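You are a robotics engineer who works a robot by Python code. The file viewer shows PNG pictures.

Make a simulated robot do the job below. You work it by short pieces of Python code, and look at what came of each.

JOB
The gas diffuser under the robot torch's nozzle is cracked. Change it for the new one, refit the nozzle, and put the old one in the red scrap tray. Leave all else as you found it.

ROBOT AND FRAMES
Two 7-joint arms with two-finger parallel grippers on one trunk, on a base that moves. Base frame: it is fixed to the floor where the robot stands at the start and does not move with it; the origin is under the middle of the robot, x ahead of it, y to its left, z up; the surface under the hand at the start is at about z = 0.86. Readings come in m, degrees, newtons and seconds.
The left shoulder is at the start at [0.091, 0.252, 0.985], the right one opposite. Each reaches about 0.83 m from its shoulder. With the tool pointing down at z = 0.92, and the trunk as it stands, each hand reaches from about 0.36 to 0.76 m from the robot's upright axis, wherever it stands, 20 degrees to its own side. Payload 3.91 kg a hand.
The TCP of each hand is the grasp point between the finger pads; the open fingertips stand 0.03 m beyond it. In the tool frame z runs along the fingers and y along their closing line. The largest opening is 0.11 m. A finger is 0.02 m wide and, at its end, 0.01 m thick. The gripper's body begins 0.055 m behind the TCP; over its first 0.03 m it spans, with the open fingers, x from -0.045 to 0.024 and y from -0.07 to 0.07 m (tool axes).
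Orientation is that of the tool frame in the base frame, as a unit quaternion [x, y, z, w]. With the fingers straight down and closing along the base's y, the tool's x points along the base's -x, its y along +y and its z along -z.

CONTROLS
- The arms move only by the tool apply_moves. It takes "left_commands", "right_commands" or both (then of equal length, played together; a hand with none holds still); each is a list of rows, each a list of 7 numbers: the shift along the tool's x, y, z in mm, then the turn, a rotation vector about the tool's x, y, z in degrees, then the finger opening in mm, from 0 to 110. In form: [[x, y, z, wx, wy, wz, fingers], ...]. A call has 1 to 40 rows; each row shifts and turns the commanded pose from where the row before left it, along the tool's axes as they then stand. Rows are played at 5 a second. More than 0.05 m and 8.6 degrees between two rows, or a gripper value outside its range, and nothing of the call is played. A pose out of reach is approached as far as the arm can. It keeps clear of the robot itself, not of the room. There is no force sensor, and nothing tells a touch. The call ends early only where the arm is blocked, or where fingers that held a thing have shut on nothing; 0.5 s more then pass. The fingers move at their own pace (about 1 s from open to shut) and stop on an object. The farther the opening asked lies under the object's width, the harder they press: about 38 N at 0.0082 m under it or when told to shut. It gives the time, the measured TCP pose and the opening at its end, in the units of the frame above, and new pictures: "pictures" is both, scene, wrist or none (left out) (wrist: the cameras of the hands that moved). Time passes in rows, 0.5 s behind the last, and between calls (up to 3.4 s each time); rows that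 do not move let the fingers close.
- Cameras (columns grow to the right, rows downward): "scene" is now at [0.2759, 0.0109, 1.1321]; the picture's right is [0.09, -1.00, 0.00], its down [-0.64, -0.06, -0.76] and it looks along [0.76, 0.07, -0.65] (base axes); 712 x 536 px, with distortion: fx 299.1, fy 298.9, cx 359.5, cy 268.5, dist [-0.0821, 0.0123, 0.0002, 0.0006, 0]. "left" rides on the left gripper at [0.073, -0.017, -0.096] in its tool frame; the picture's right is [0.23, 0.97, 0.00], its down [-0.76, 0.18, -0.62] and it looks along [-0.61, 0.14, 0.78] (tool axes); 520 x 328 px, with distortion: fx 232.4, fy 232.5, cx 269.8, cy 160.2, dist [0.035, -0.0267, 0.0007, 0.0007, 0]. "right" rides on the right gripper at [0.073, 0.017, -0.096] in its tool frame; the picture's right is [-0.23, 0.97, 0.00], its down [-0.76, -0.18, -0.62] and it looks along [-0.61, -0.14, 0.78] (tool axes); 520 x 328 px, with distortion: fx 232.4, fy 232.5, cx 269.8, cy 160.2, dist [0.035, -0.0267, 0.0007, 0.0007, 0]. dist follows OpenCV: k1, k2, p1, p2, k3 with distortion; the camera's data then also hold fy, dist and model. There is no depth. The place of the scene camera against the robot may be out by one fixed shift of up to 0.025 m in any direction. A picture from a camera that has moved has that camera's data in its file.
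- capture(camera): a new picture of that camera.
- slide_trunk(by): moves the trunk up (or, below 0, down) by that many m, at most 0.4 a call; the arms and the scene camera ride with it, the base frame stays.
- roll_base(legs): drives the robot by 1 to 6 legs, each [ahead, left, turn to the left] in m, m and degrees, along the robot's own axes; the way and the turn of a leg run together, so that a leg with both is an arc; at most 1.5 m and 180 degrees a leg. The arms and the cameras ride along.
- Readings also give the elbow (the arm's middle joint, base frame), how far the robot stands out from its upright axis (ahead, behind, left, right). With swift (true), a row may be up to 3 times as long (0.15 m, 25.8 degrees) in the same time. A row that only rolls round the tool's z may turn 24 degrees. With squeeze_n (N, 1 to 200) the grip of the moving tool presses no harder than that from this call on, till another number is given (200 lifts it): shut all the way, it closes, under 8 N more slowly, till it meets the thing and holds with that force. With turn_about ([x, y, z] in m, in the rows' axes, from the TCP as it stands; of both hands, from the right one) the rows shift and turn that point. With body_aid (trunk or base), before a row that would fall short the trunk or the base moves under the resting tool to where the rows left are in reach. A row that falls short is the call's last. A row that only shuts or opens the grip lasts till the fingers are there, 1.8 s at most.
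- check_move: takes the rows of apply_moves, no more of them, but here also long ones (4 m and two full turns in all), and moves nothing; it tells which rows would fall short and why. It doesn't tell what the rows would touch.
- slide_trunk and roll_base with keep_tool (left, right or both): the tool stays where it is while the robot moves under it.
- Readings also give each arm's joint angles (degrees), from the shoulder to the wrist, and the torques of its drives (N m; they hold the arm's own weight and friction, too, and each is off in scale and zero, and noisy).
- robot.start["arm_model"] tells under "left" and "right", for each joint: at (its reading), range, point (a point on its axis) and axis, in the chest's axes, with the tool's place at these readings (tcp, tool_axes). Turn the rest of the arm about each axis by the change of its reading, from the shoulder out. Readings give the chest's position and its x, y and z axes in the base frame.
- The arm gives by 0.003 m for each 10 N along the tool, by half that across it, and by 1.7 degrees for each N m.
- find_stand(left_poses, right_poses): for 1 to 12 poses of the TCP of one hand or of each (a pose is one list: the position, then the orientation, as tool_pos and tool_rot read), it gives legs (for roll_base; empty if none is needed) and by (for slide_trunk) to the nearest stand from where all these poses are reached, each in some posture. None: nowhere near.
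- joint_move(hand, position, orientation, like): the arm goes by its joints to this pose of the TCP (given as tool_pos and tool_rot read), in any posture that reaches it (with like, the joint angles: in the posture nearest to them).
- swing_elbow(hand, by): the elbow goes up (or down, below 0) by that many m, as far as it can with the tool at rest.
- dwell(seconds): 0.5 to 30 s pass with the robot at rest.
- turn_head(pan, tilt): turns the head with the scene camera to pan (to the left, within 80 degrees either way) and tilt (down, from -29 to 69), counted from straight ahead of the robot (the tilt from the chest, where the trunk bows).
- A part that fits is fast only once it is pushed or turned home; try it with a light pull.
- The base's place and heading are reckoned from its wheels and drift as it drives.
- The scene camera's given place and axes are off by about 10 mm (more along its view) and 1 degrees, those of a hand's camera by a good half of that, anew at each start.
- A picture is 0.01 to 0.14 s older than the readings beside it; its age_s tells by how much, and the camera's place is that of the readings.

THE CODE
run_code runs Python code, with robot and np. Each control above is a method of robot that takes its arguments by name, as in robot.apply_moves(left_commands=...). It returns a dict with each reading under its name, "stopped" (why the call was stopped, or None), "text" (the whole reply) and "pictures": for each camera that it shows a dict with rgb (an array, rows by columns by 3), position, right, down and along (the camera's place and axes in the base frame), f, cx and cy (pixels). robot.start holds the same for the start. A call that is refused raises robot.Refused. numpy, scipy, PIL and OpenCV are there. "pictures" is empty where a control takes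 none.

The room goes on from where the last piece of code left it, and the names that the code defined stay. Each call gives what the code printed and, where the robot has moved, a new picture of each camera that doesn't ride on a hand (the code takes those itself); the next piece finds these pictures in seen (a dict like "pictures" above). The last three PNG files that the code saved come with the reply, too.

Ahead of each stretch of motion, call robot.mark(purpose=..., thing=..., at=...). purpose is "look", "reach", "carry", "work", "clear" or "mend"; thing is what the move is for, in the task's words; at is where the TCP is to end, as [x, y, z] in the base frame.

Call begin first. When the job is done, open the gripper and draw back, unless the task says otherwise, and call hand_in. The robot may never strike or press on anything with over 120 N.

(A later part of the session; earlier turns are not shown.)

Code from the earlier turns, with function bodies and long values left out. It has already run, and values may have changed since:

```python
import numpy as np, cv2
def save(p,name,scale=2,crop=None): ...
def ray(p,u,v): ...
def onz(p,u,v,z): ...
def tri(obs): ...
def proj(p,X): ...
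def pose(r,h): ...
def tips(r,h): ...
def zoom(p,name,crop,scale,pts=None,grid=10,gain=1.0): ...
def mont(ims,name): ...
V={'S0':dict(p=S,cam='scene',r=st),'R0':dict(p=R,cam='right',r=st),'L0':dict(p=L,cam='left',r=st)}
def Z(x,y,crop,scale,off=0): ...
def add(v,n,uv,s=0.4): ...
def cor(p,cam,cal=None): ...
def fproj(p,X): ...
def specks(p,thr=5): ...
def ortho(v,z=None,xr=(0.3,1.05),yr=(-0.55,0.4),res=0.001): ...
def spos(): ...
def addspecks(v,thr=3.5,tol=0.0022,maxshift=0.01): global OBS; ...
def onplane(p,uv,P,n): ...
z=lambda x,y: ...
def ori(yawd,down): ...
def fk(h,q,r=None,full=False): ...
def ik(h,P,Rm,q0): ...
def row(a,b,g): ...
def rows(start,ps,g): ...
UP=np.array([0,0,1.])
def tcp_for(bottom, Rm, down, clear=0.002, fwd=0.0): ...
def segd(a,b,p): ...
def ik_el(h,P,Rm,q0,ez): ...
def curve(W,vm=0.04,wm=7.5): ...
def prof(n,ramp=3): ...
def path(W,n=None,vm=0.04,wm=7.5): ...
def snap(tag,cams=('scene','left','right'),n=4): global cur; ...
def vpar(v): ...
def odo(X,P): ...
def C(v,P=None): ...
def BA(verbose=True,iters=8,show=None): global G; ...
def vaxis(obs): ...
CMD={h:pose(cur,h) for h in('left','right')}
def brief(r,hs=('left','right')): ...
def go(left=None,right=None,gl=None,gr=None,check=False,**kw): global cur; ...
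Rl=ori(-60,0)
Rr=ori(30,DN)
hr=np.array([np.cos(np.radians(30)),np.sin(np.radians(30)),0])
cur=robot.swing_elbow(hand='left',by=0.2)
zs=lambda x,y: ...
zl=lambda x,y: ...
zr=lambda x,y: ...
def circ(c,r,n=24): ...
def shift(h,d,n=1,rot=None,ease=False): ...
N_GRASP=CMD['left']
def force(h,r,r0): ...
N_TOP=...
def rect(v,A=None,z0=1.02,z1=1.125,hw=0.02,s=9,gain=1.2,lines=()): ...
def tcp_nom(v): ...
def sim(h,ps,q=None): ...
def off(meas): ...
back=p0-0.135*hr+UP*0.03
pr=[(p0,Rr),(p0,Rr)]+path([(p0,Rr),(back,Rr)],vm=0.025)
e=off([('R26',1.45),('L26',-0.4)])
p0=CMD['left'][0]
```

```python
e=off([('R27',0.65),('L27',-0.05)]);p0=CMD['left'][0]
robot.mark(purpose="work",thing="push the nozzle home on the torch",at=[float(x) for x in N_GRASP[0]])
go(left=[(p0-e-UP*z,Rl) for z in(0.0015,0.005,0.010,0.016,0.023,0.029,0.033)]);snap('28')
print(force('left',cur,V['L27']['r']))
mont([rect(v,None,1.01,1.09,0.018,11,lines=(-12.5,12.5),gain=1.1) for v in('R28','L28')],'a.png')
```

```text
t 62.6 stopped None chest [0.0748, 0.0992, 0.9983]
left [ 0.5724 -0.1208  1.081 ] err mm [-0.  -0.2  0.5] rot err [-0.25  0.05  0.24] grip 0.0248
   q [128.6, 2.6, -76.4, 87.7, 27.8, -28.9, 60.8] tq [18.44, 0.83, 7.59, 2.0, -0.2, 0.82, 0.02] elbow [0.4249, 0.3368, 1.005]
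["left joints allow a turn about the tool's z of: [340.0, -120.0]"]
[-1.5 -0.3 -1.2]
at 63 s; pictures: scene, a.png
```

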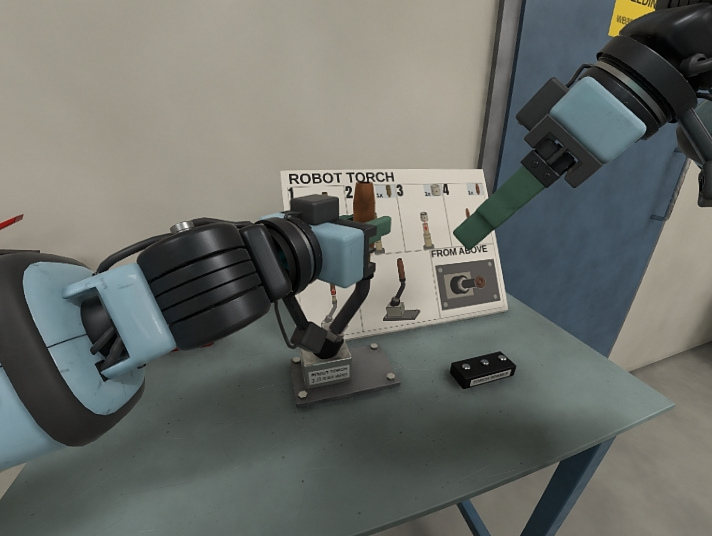

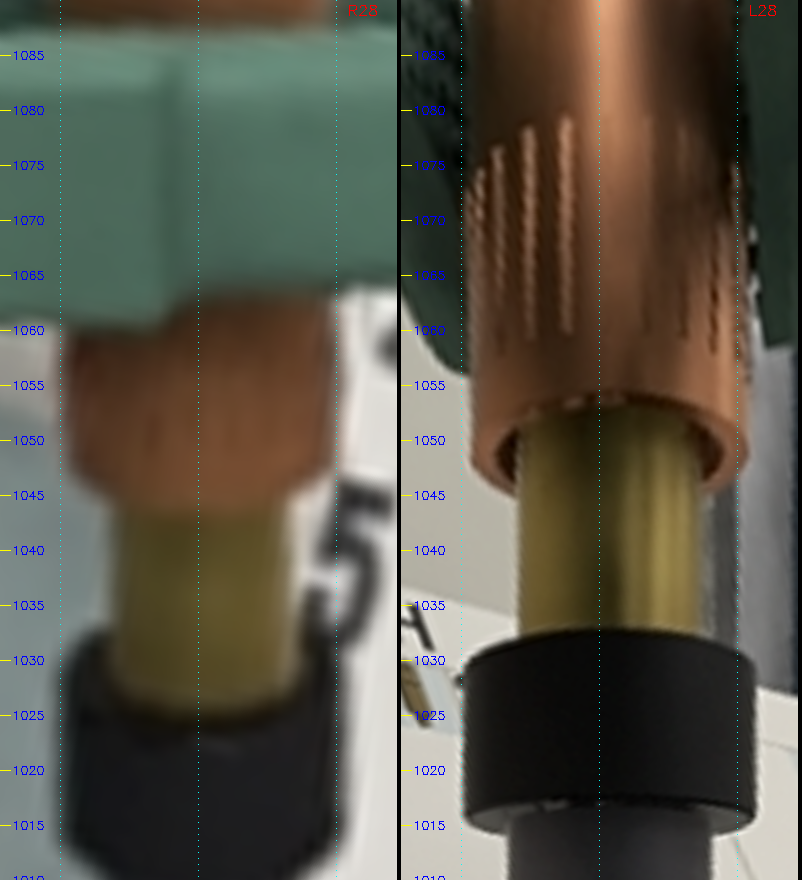

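```python
p0=CMD['left'][0]
go(left=[(p0-UP*z,Rl) for z in(0.003,0.008,0.013,0.018,0.022,0.026,0.029,0.0315)]);snap('29')
print(force('left',cur,V['L28']['r']))
mont([rect(v,None,1.01,1.12,0.018,8,lines=(-12.5,12.5),gain=1.3) for v in('R29','R7','L29','L7','S29','S7')],'a.png')
mont([zoom(C('L29'),None,(230,50,330,170),8,gain=1.5),zoom(C('L7'),None,(230,50,330,170),8,gain=1.5)],'b.png')
```

```text
t 64.4 stopped None chest [0.0747, 0.1015, 0.9975]
left [ 0.5719 -0.1212  1.0627] err mm [-0.5 -0.6 13.7] rot err [-0.73 -0.61  0.09] grip 0.0248
   q [125.7, 2.7, -76.5, 88.4, 22.9, -28.2, 62.5] tq [7.56, 0.19, -3.17, 2.89, 1.58, -1.09, -0.03] elbow [0.4272, 0.3386, 0.9844]
["left joints allow a turn about the tool's z of: [340.0, -120.0]"]
[ -4.7   5.4 -22.9]
at 64 s; pictures: scene, a.png, b.png
```

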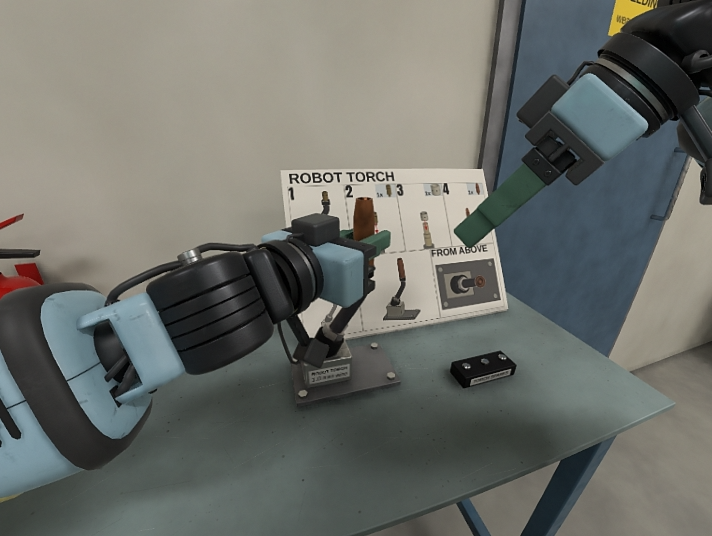

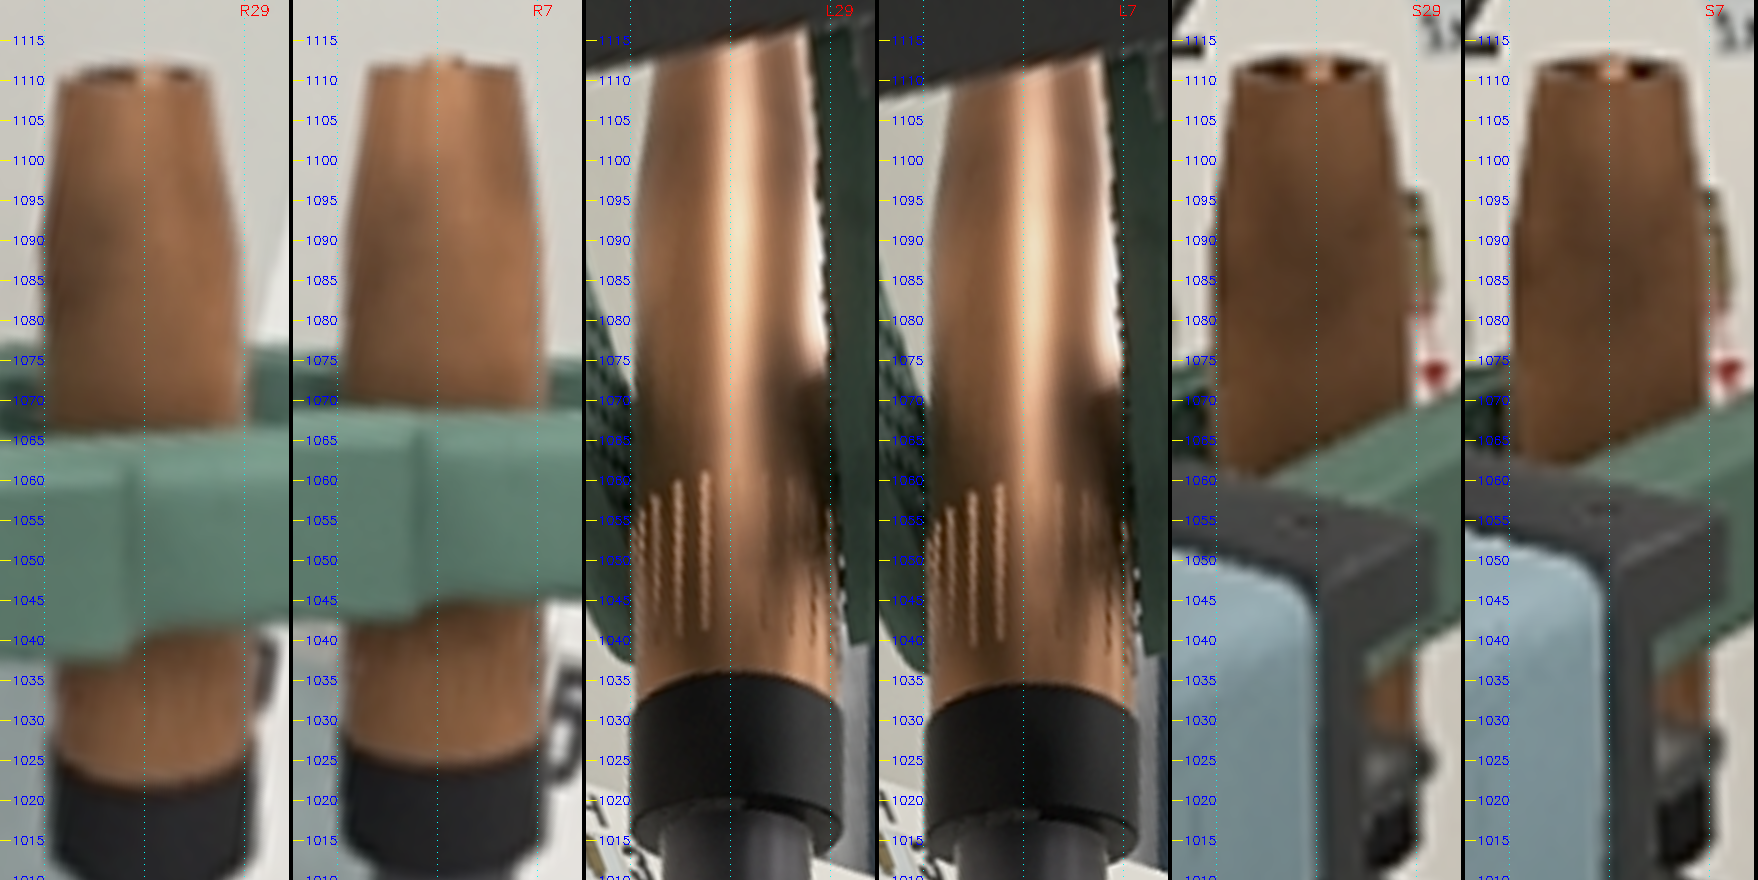

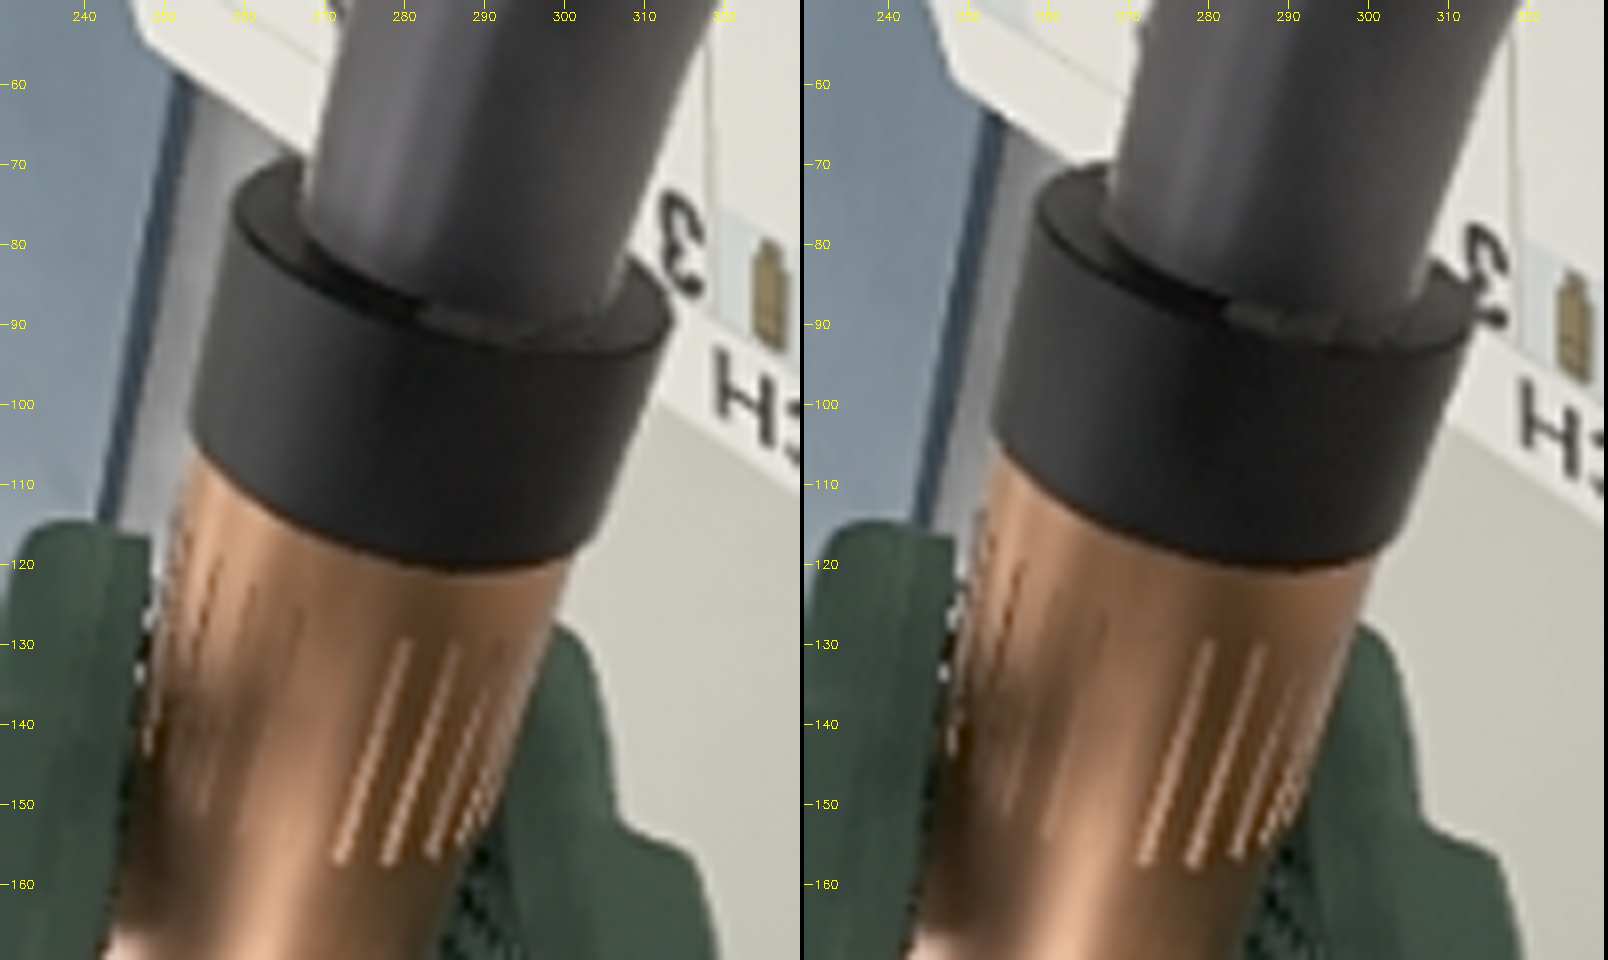

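```python
p0=CMD['left'][0]
robot.mark(purpose="work",thing="check the nozzle with a light pull",at=[float(x) for x in p0+UP*0.016])
go(left=[(p0+UP*z,Rl) for z in(0.004,0.009,0.013,0.016)]);snap('30')
print(force('left',cur,V['L28']['r']))
mont([rect(v,None,1.01,1.12,0.018,8,lines=(-12.5,12.5),gain=1.3) for v in('R30','R7','L30','L7','S30','S7')],'a.png')
mont([zoom(C('L30'),None,(230,50,330,170),8,gain=1.5),zoom(C('L7'),None,(230,50,330,170),8,gain=1.5)],'b.png')
```

```text
t 65.4 stopped None chest [0.076, 0.1007, 0.9964]
left [ 0.5723 -0.1215  1.0625] err mm [-0.1 -0.9 -2.5] rot err [-0.02  0.29  0.09] grip 0.0249
   q [126.8, 2.9, -77.0, 88.5, 25.1, -28.7, 62.1] tq [22.38, 2.82, 10.55, 2.03, -0.73, 1.07, -0.06] elbow [0.4274, 0.34, 0.9938]
["left joints allow a turn about the tool's z of: [340.0, -120.0]"]
[-1.3  5.1  5.6]
at 65 s; pictures: scene, a.png, b.png
```

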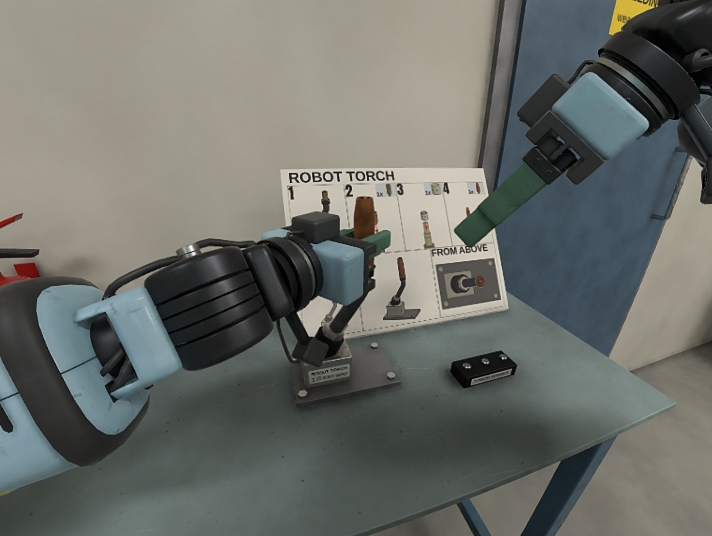

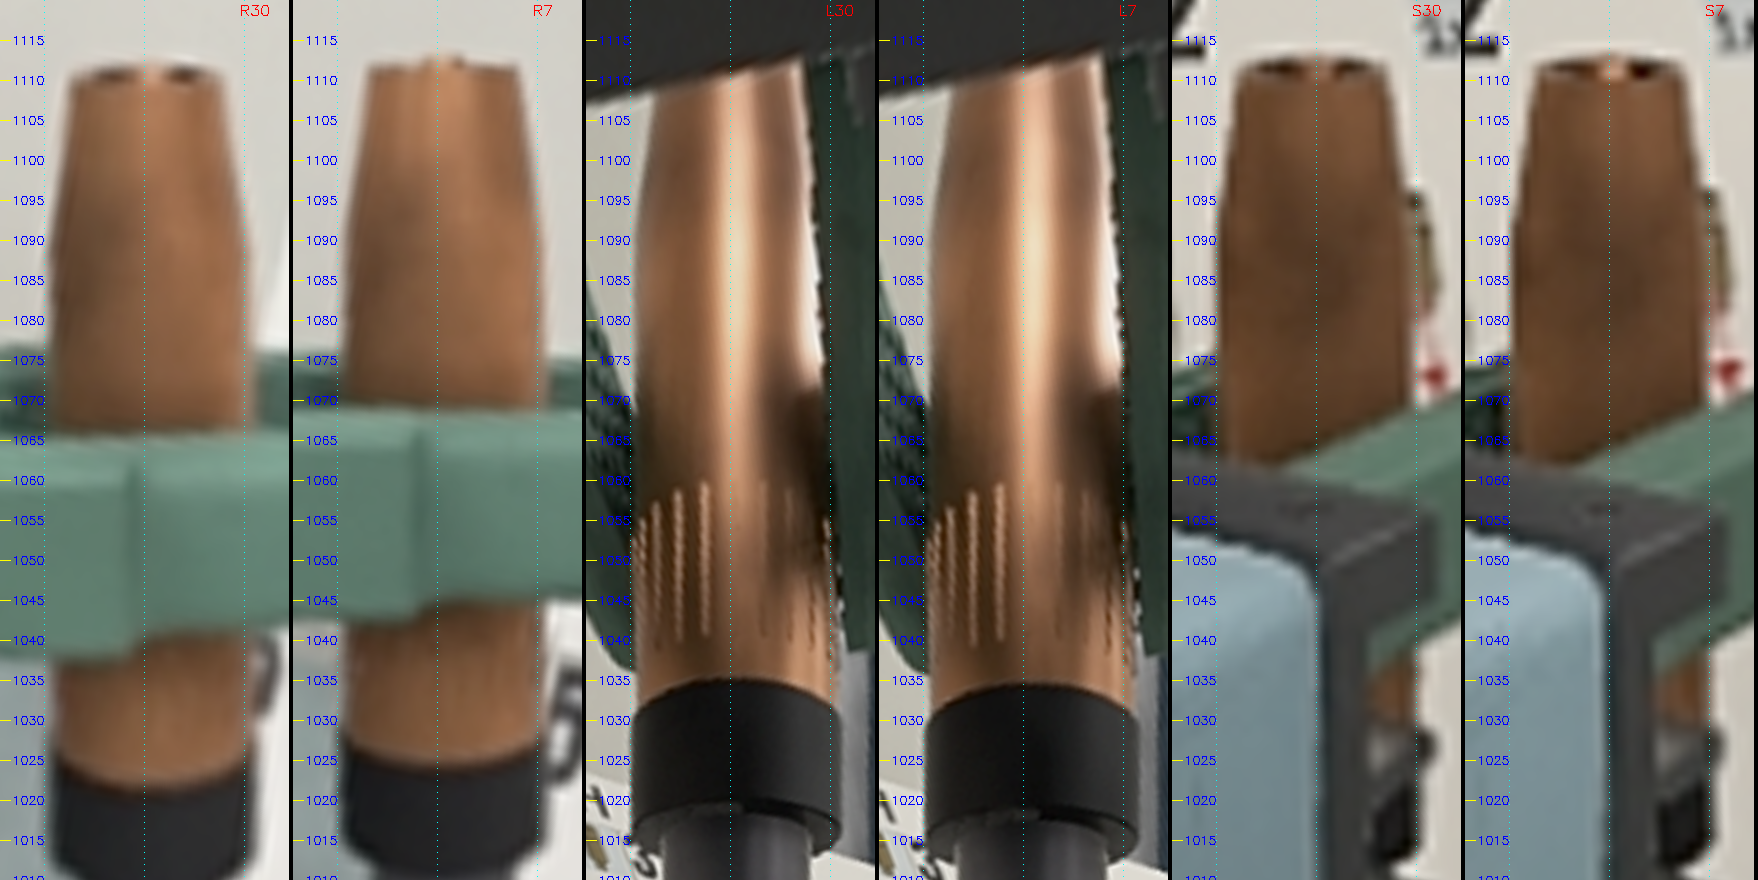

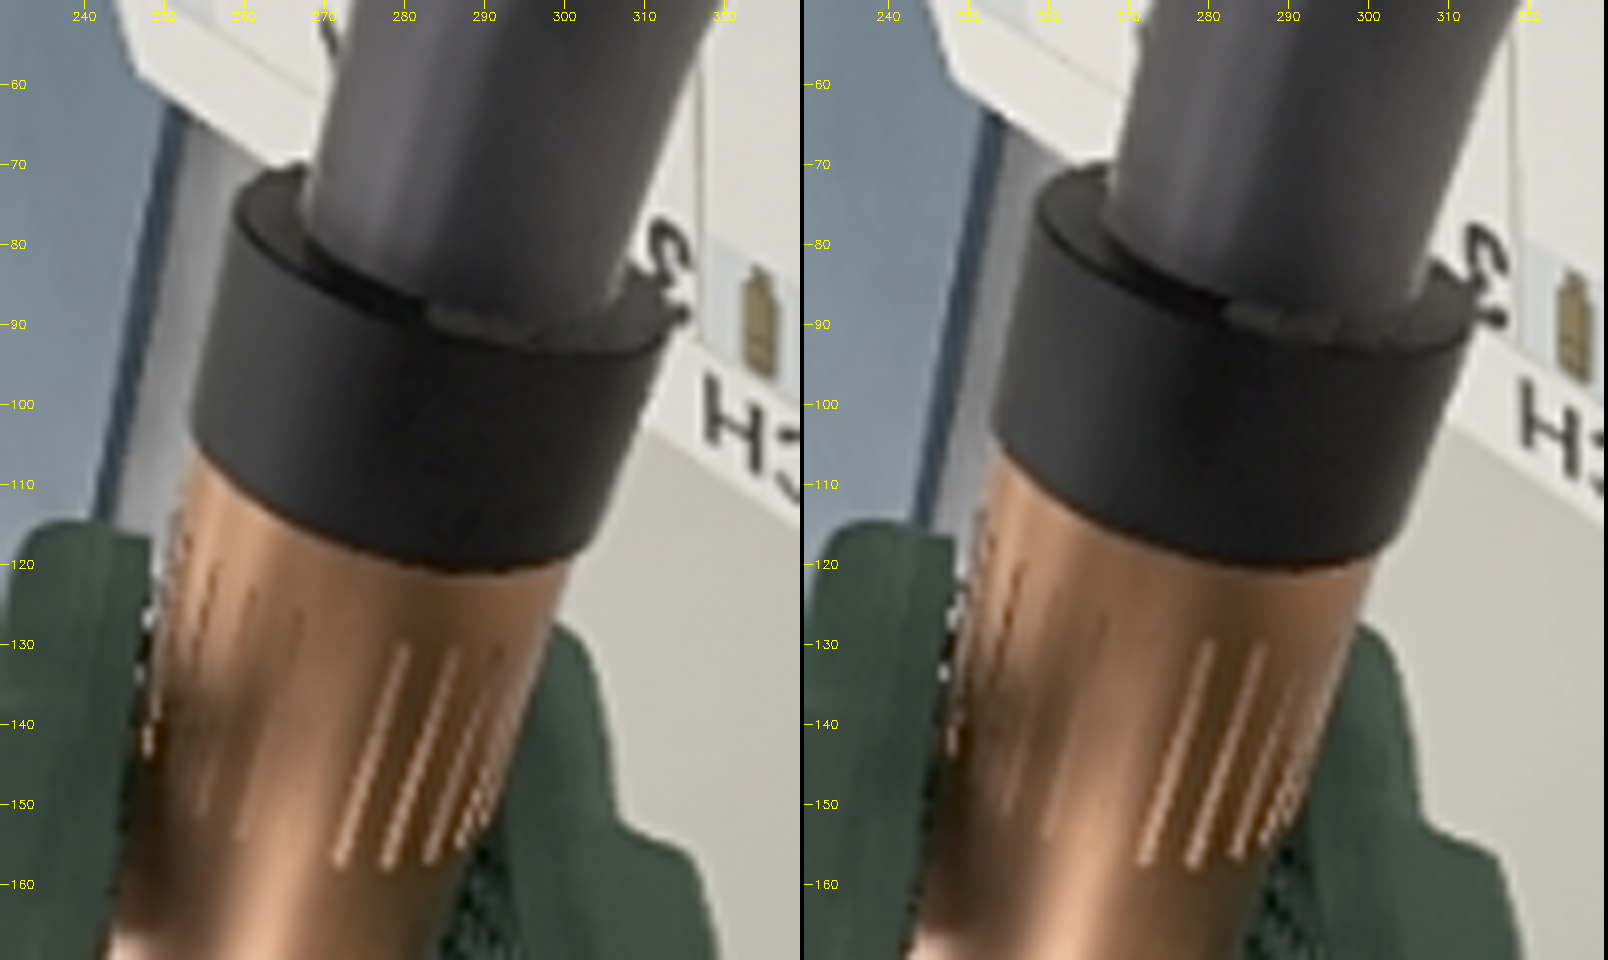

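```python
p0=CMD['left'][0]-UP*0.005
back=p0-0.17*Rl[:,2]+UP*0.05
pl=[(p0,Rl)]*3+path([(p0,Rl),(p0-0.06*Rl[:,2]+UP*0.008,Rl),(back,Rl)],vm=0.028)
if go(left=pl,check=True):
    robot.mark(purpose="clear",thing="torch nozzle",at=[float(x) for x in back])
    go(left=pl,gl=[0,0,52]+list(np.linspace(52,90,len(pl)-3)));snap('31')
mont([rect(v,None,1.005,1.12,0.018,8,lines=(-12.5,12.5),gain=1.3) for v in('R31','R5','S31','S5')],'a.png')
save(V['S31']['p'],'b.png',3,(100,150,540,430))
```

```text
13 every row is in reach
t 68.6 stopped None chest [0.0739, 0.1014, 0.9976]
left [0.4873 0.0253 1.1126] err mm [-0.1 -1.3  2.6] rot err [ 0.18 -0.01  0.09] grip 0.0899
   q [131.8, 28.6, -71.6, 121.8, 35.4, -38.8, 65.1] tq [16.53, 1.62, 6.83, -0.18, -0.34, 0.69, -0.08] elbow [0.3936, 0.4855, 1.0258]
["left joints allow a turn about the tool's z of: [300.0, -170.0]"]
at 69 s; pictures: scene, a.png, b.png
```

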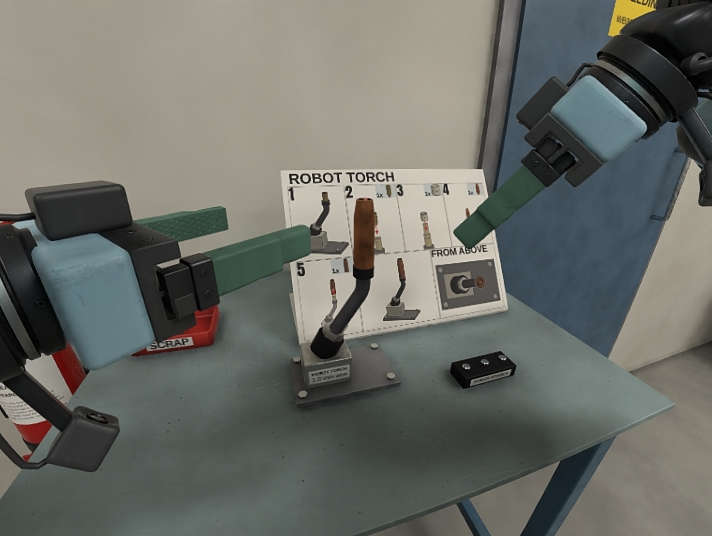

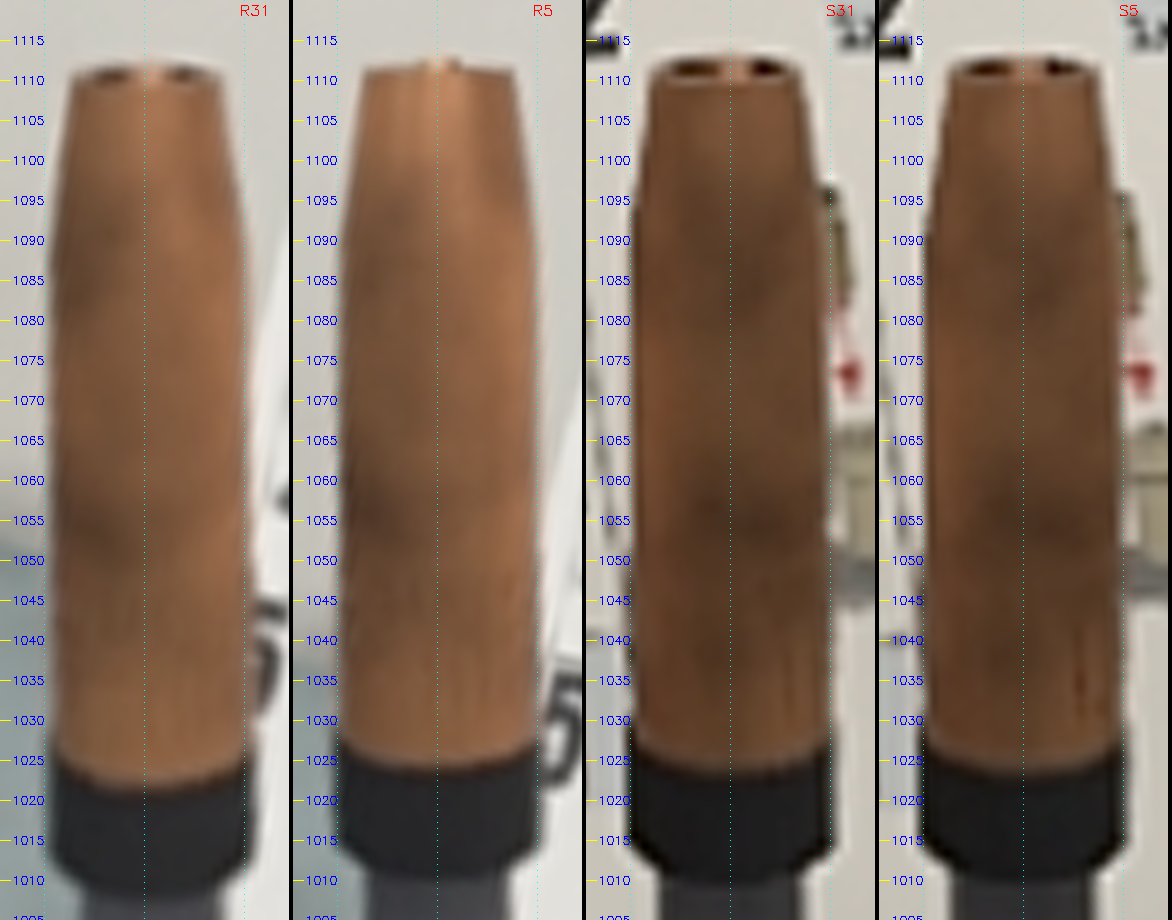

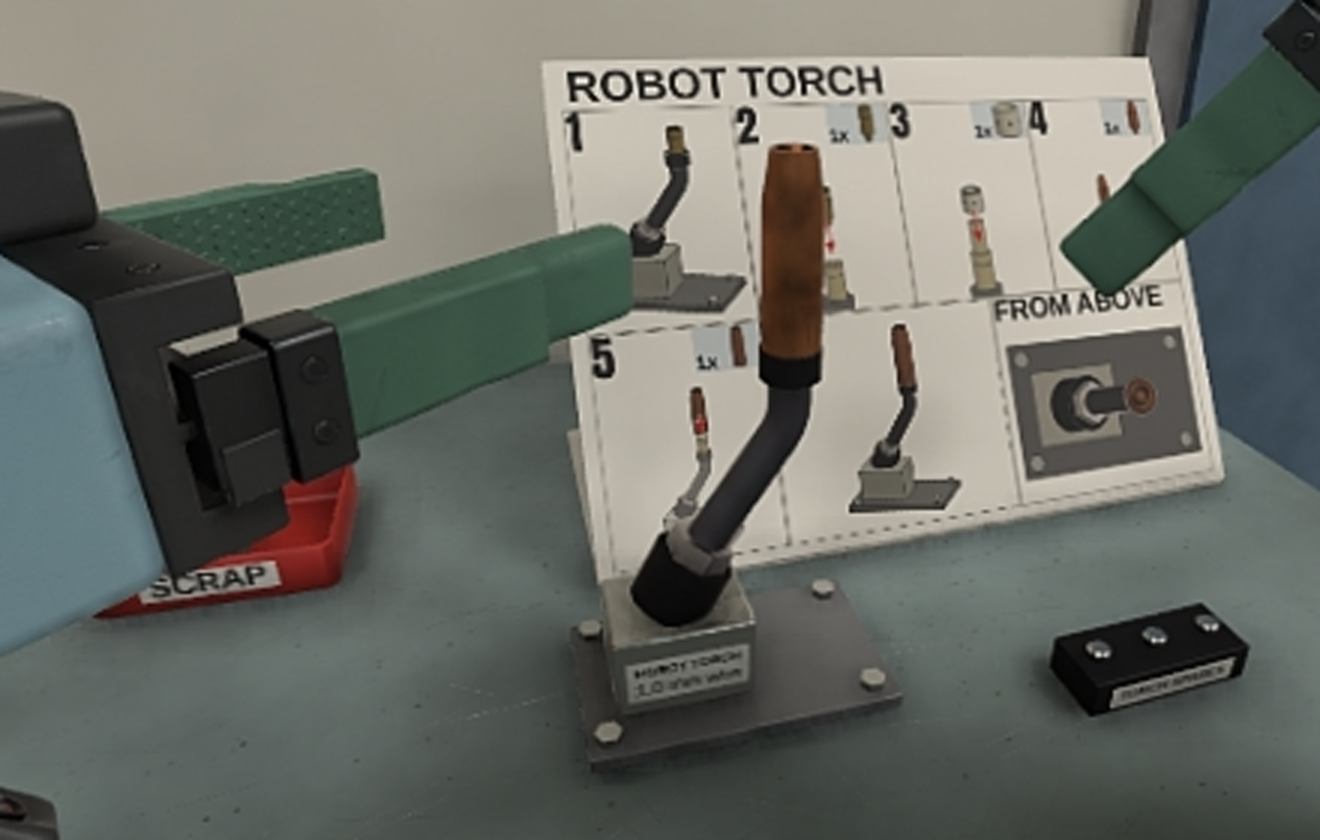

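```python
u,v=fproj(C('R31'),[0.774,0.132,0.875])[0].astype(int)
zoom(C('R31'),'a.png',(u-70,max(v-45,0),u+70,v+45),7);
```

```text
at 69 s; pictures: a.png
```

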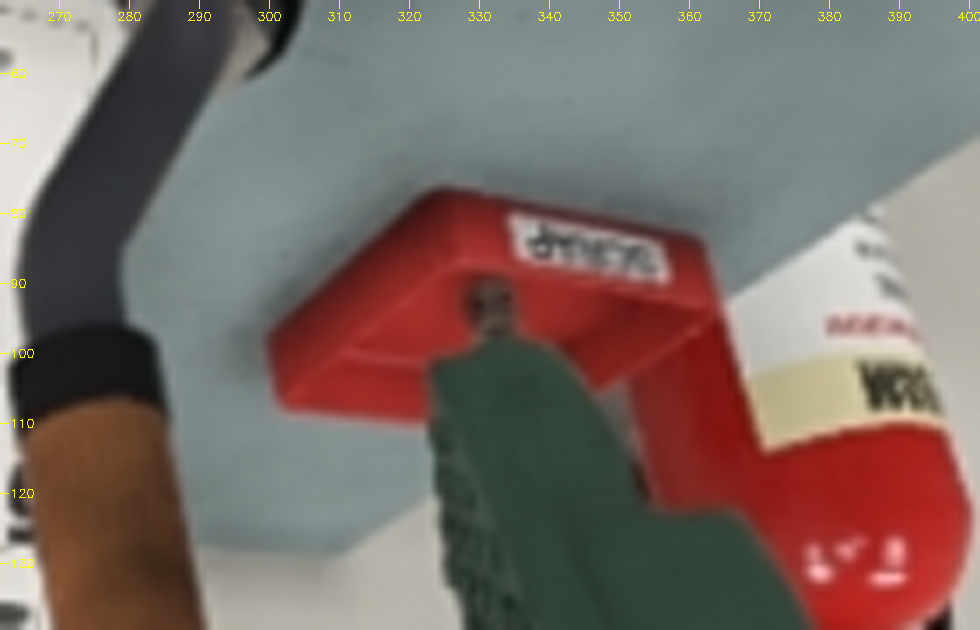

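Request:
hand_in()

```text
Handed in.
```

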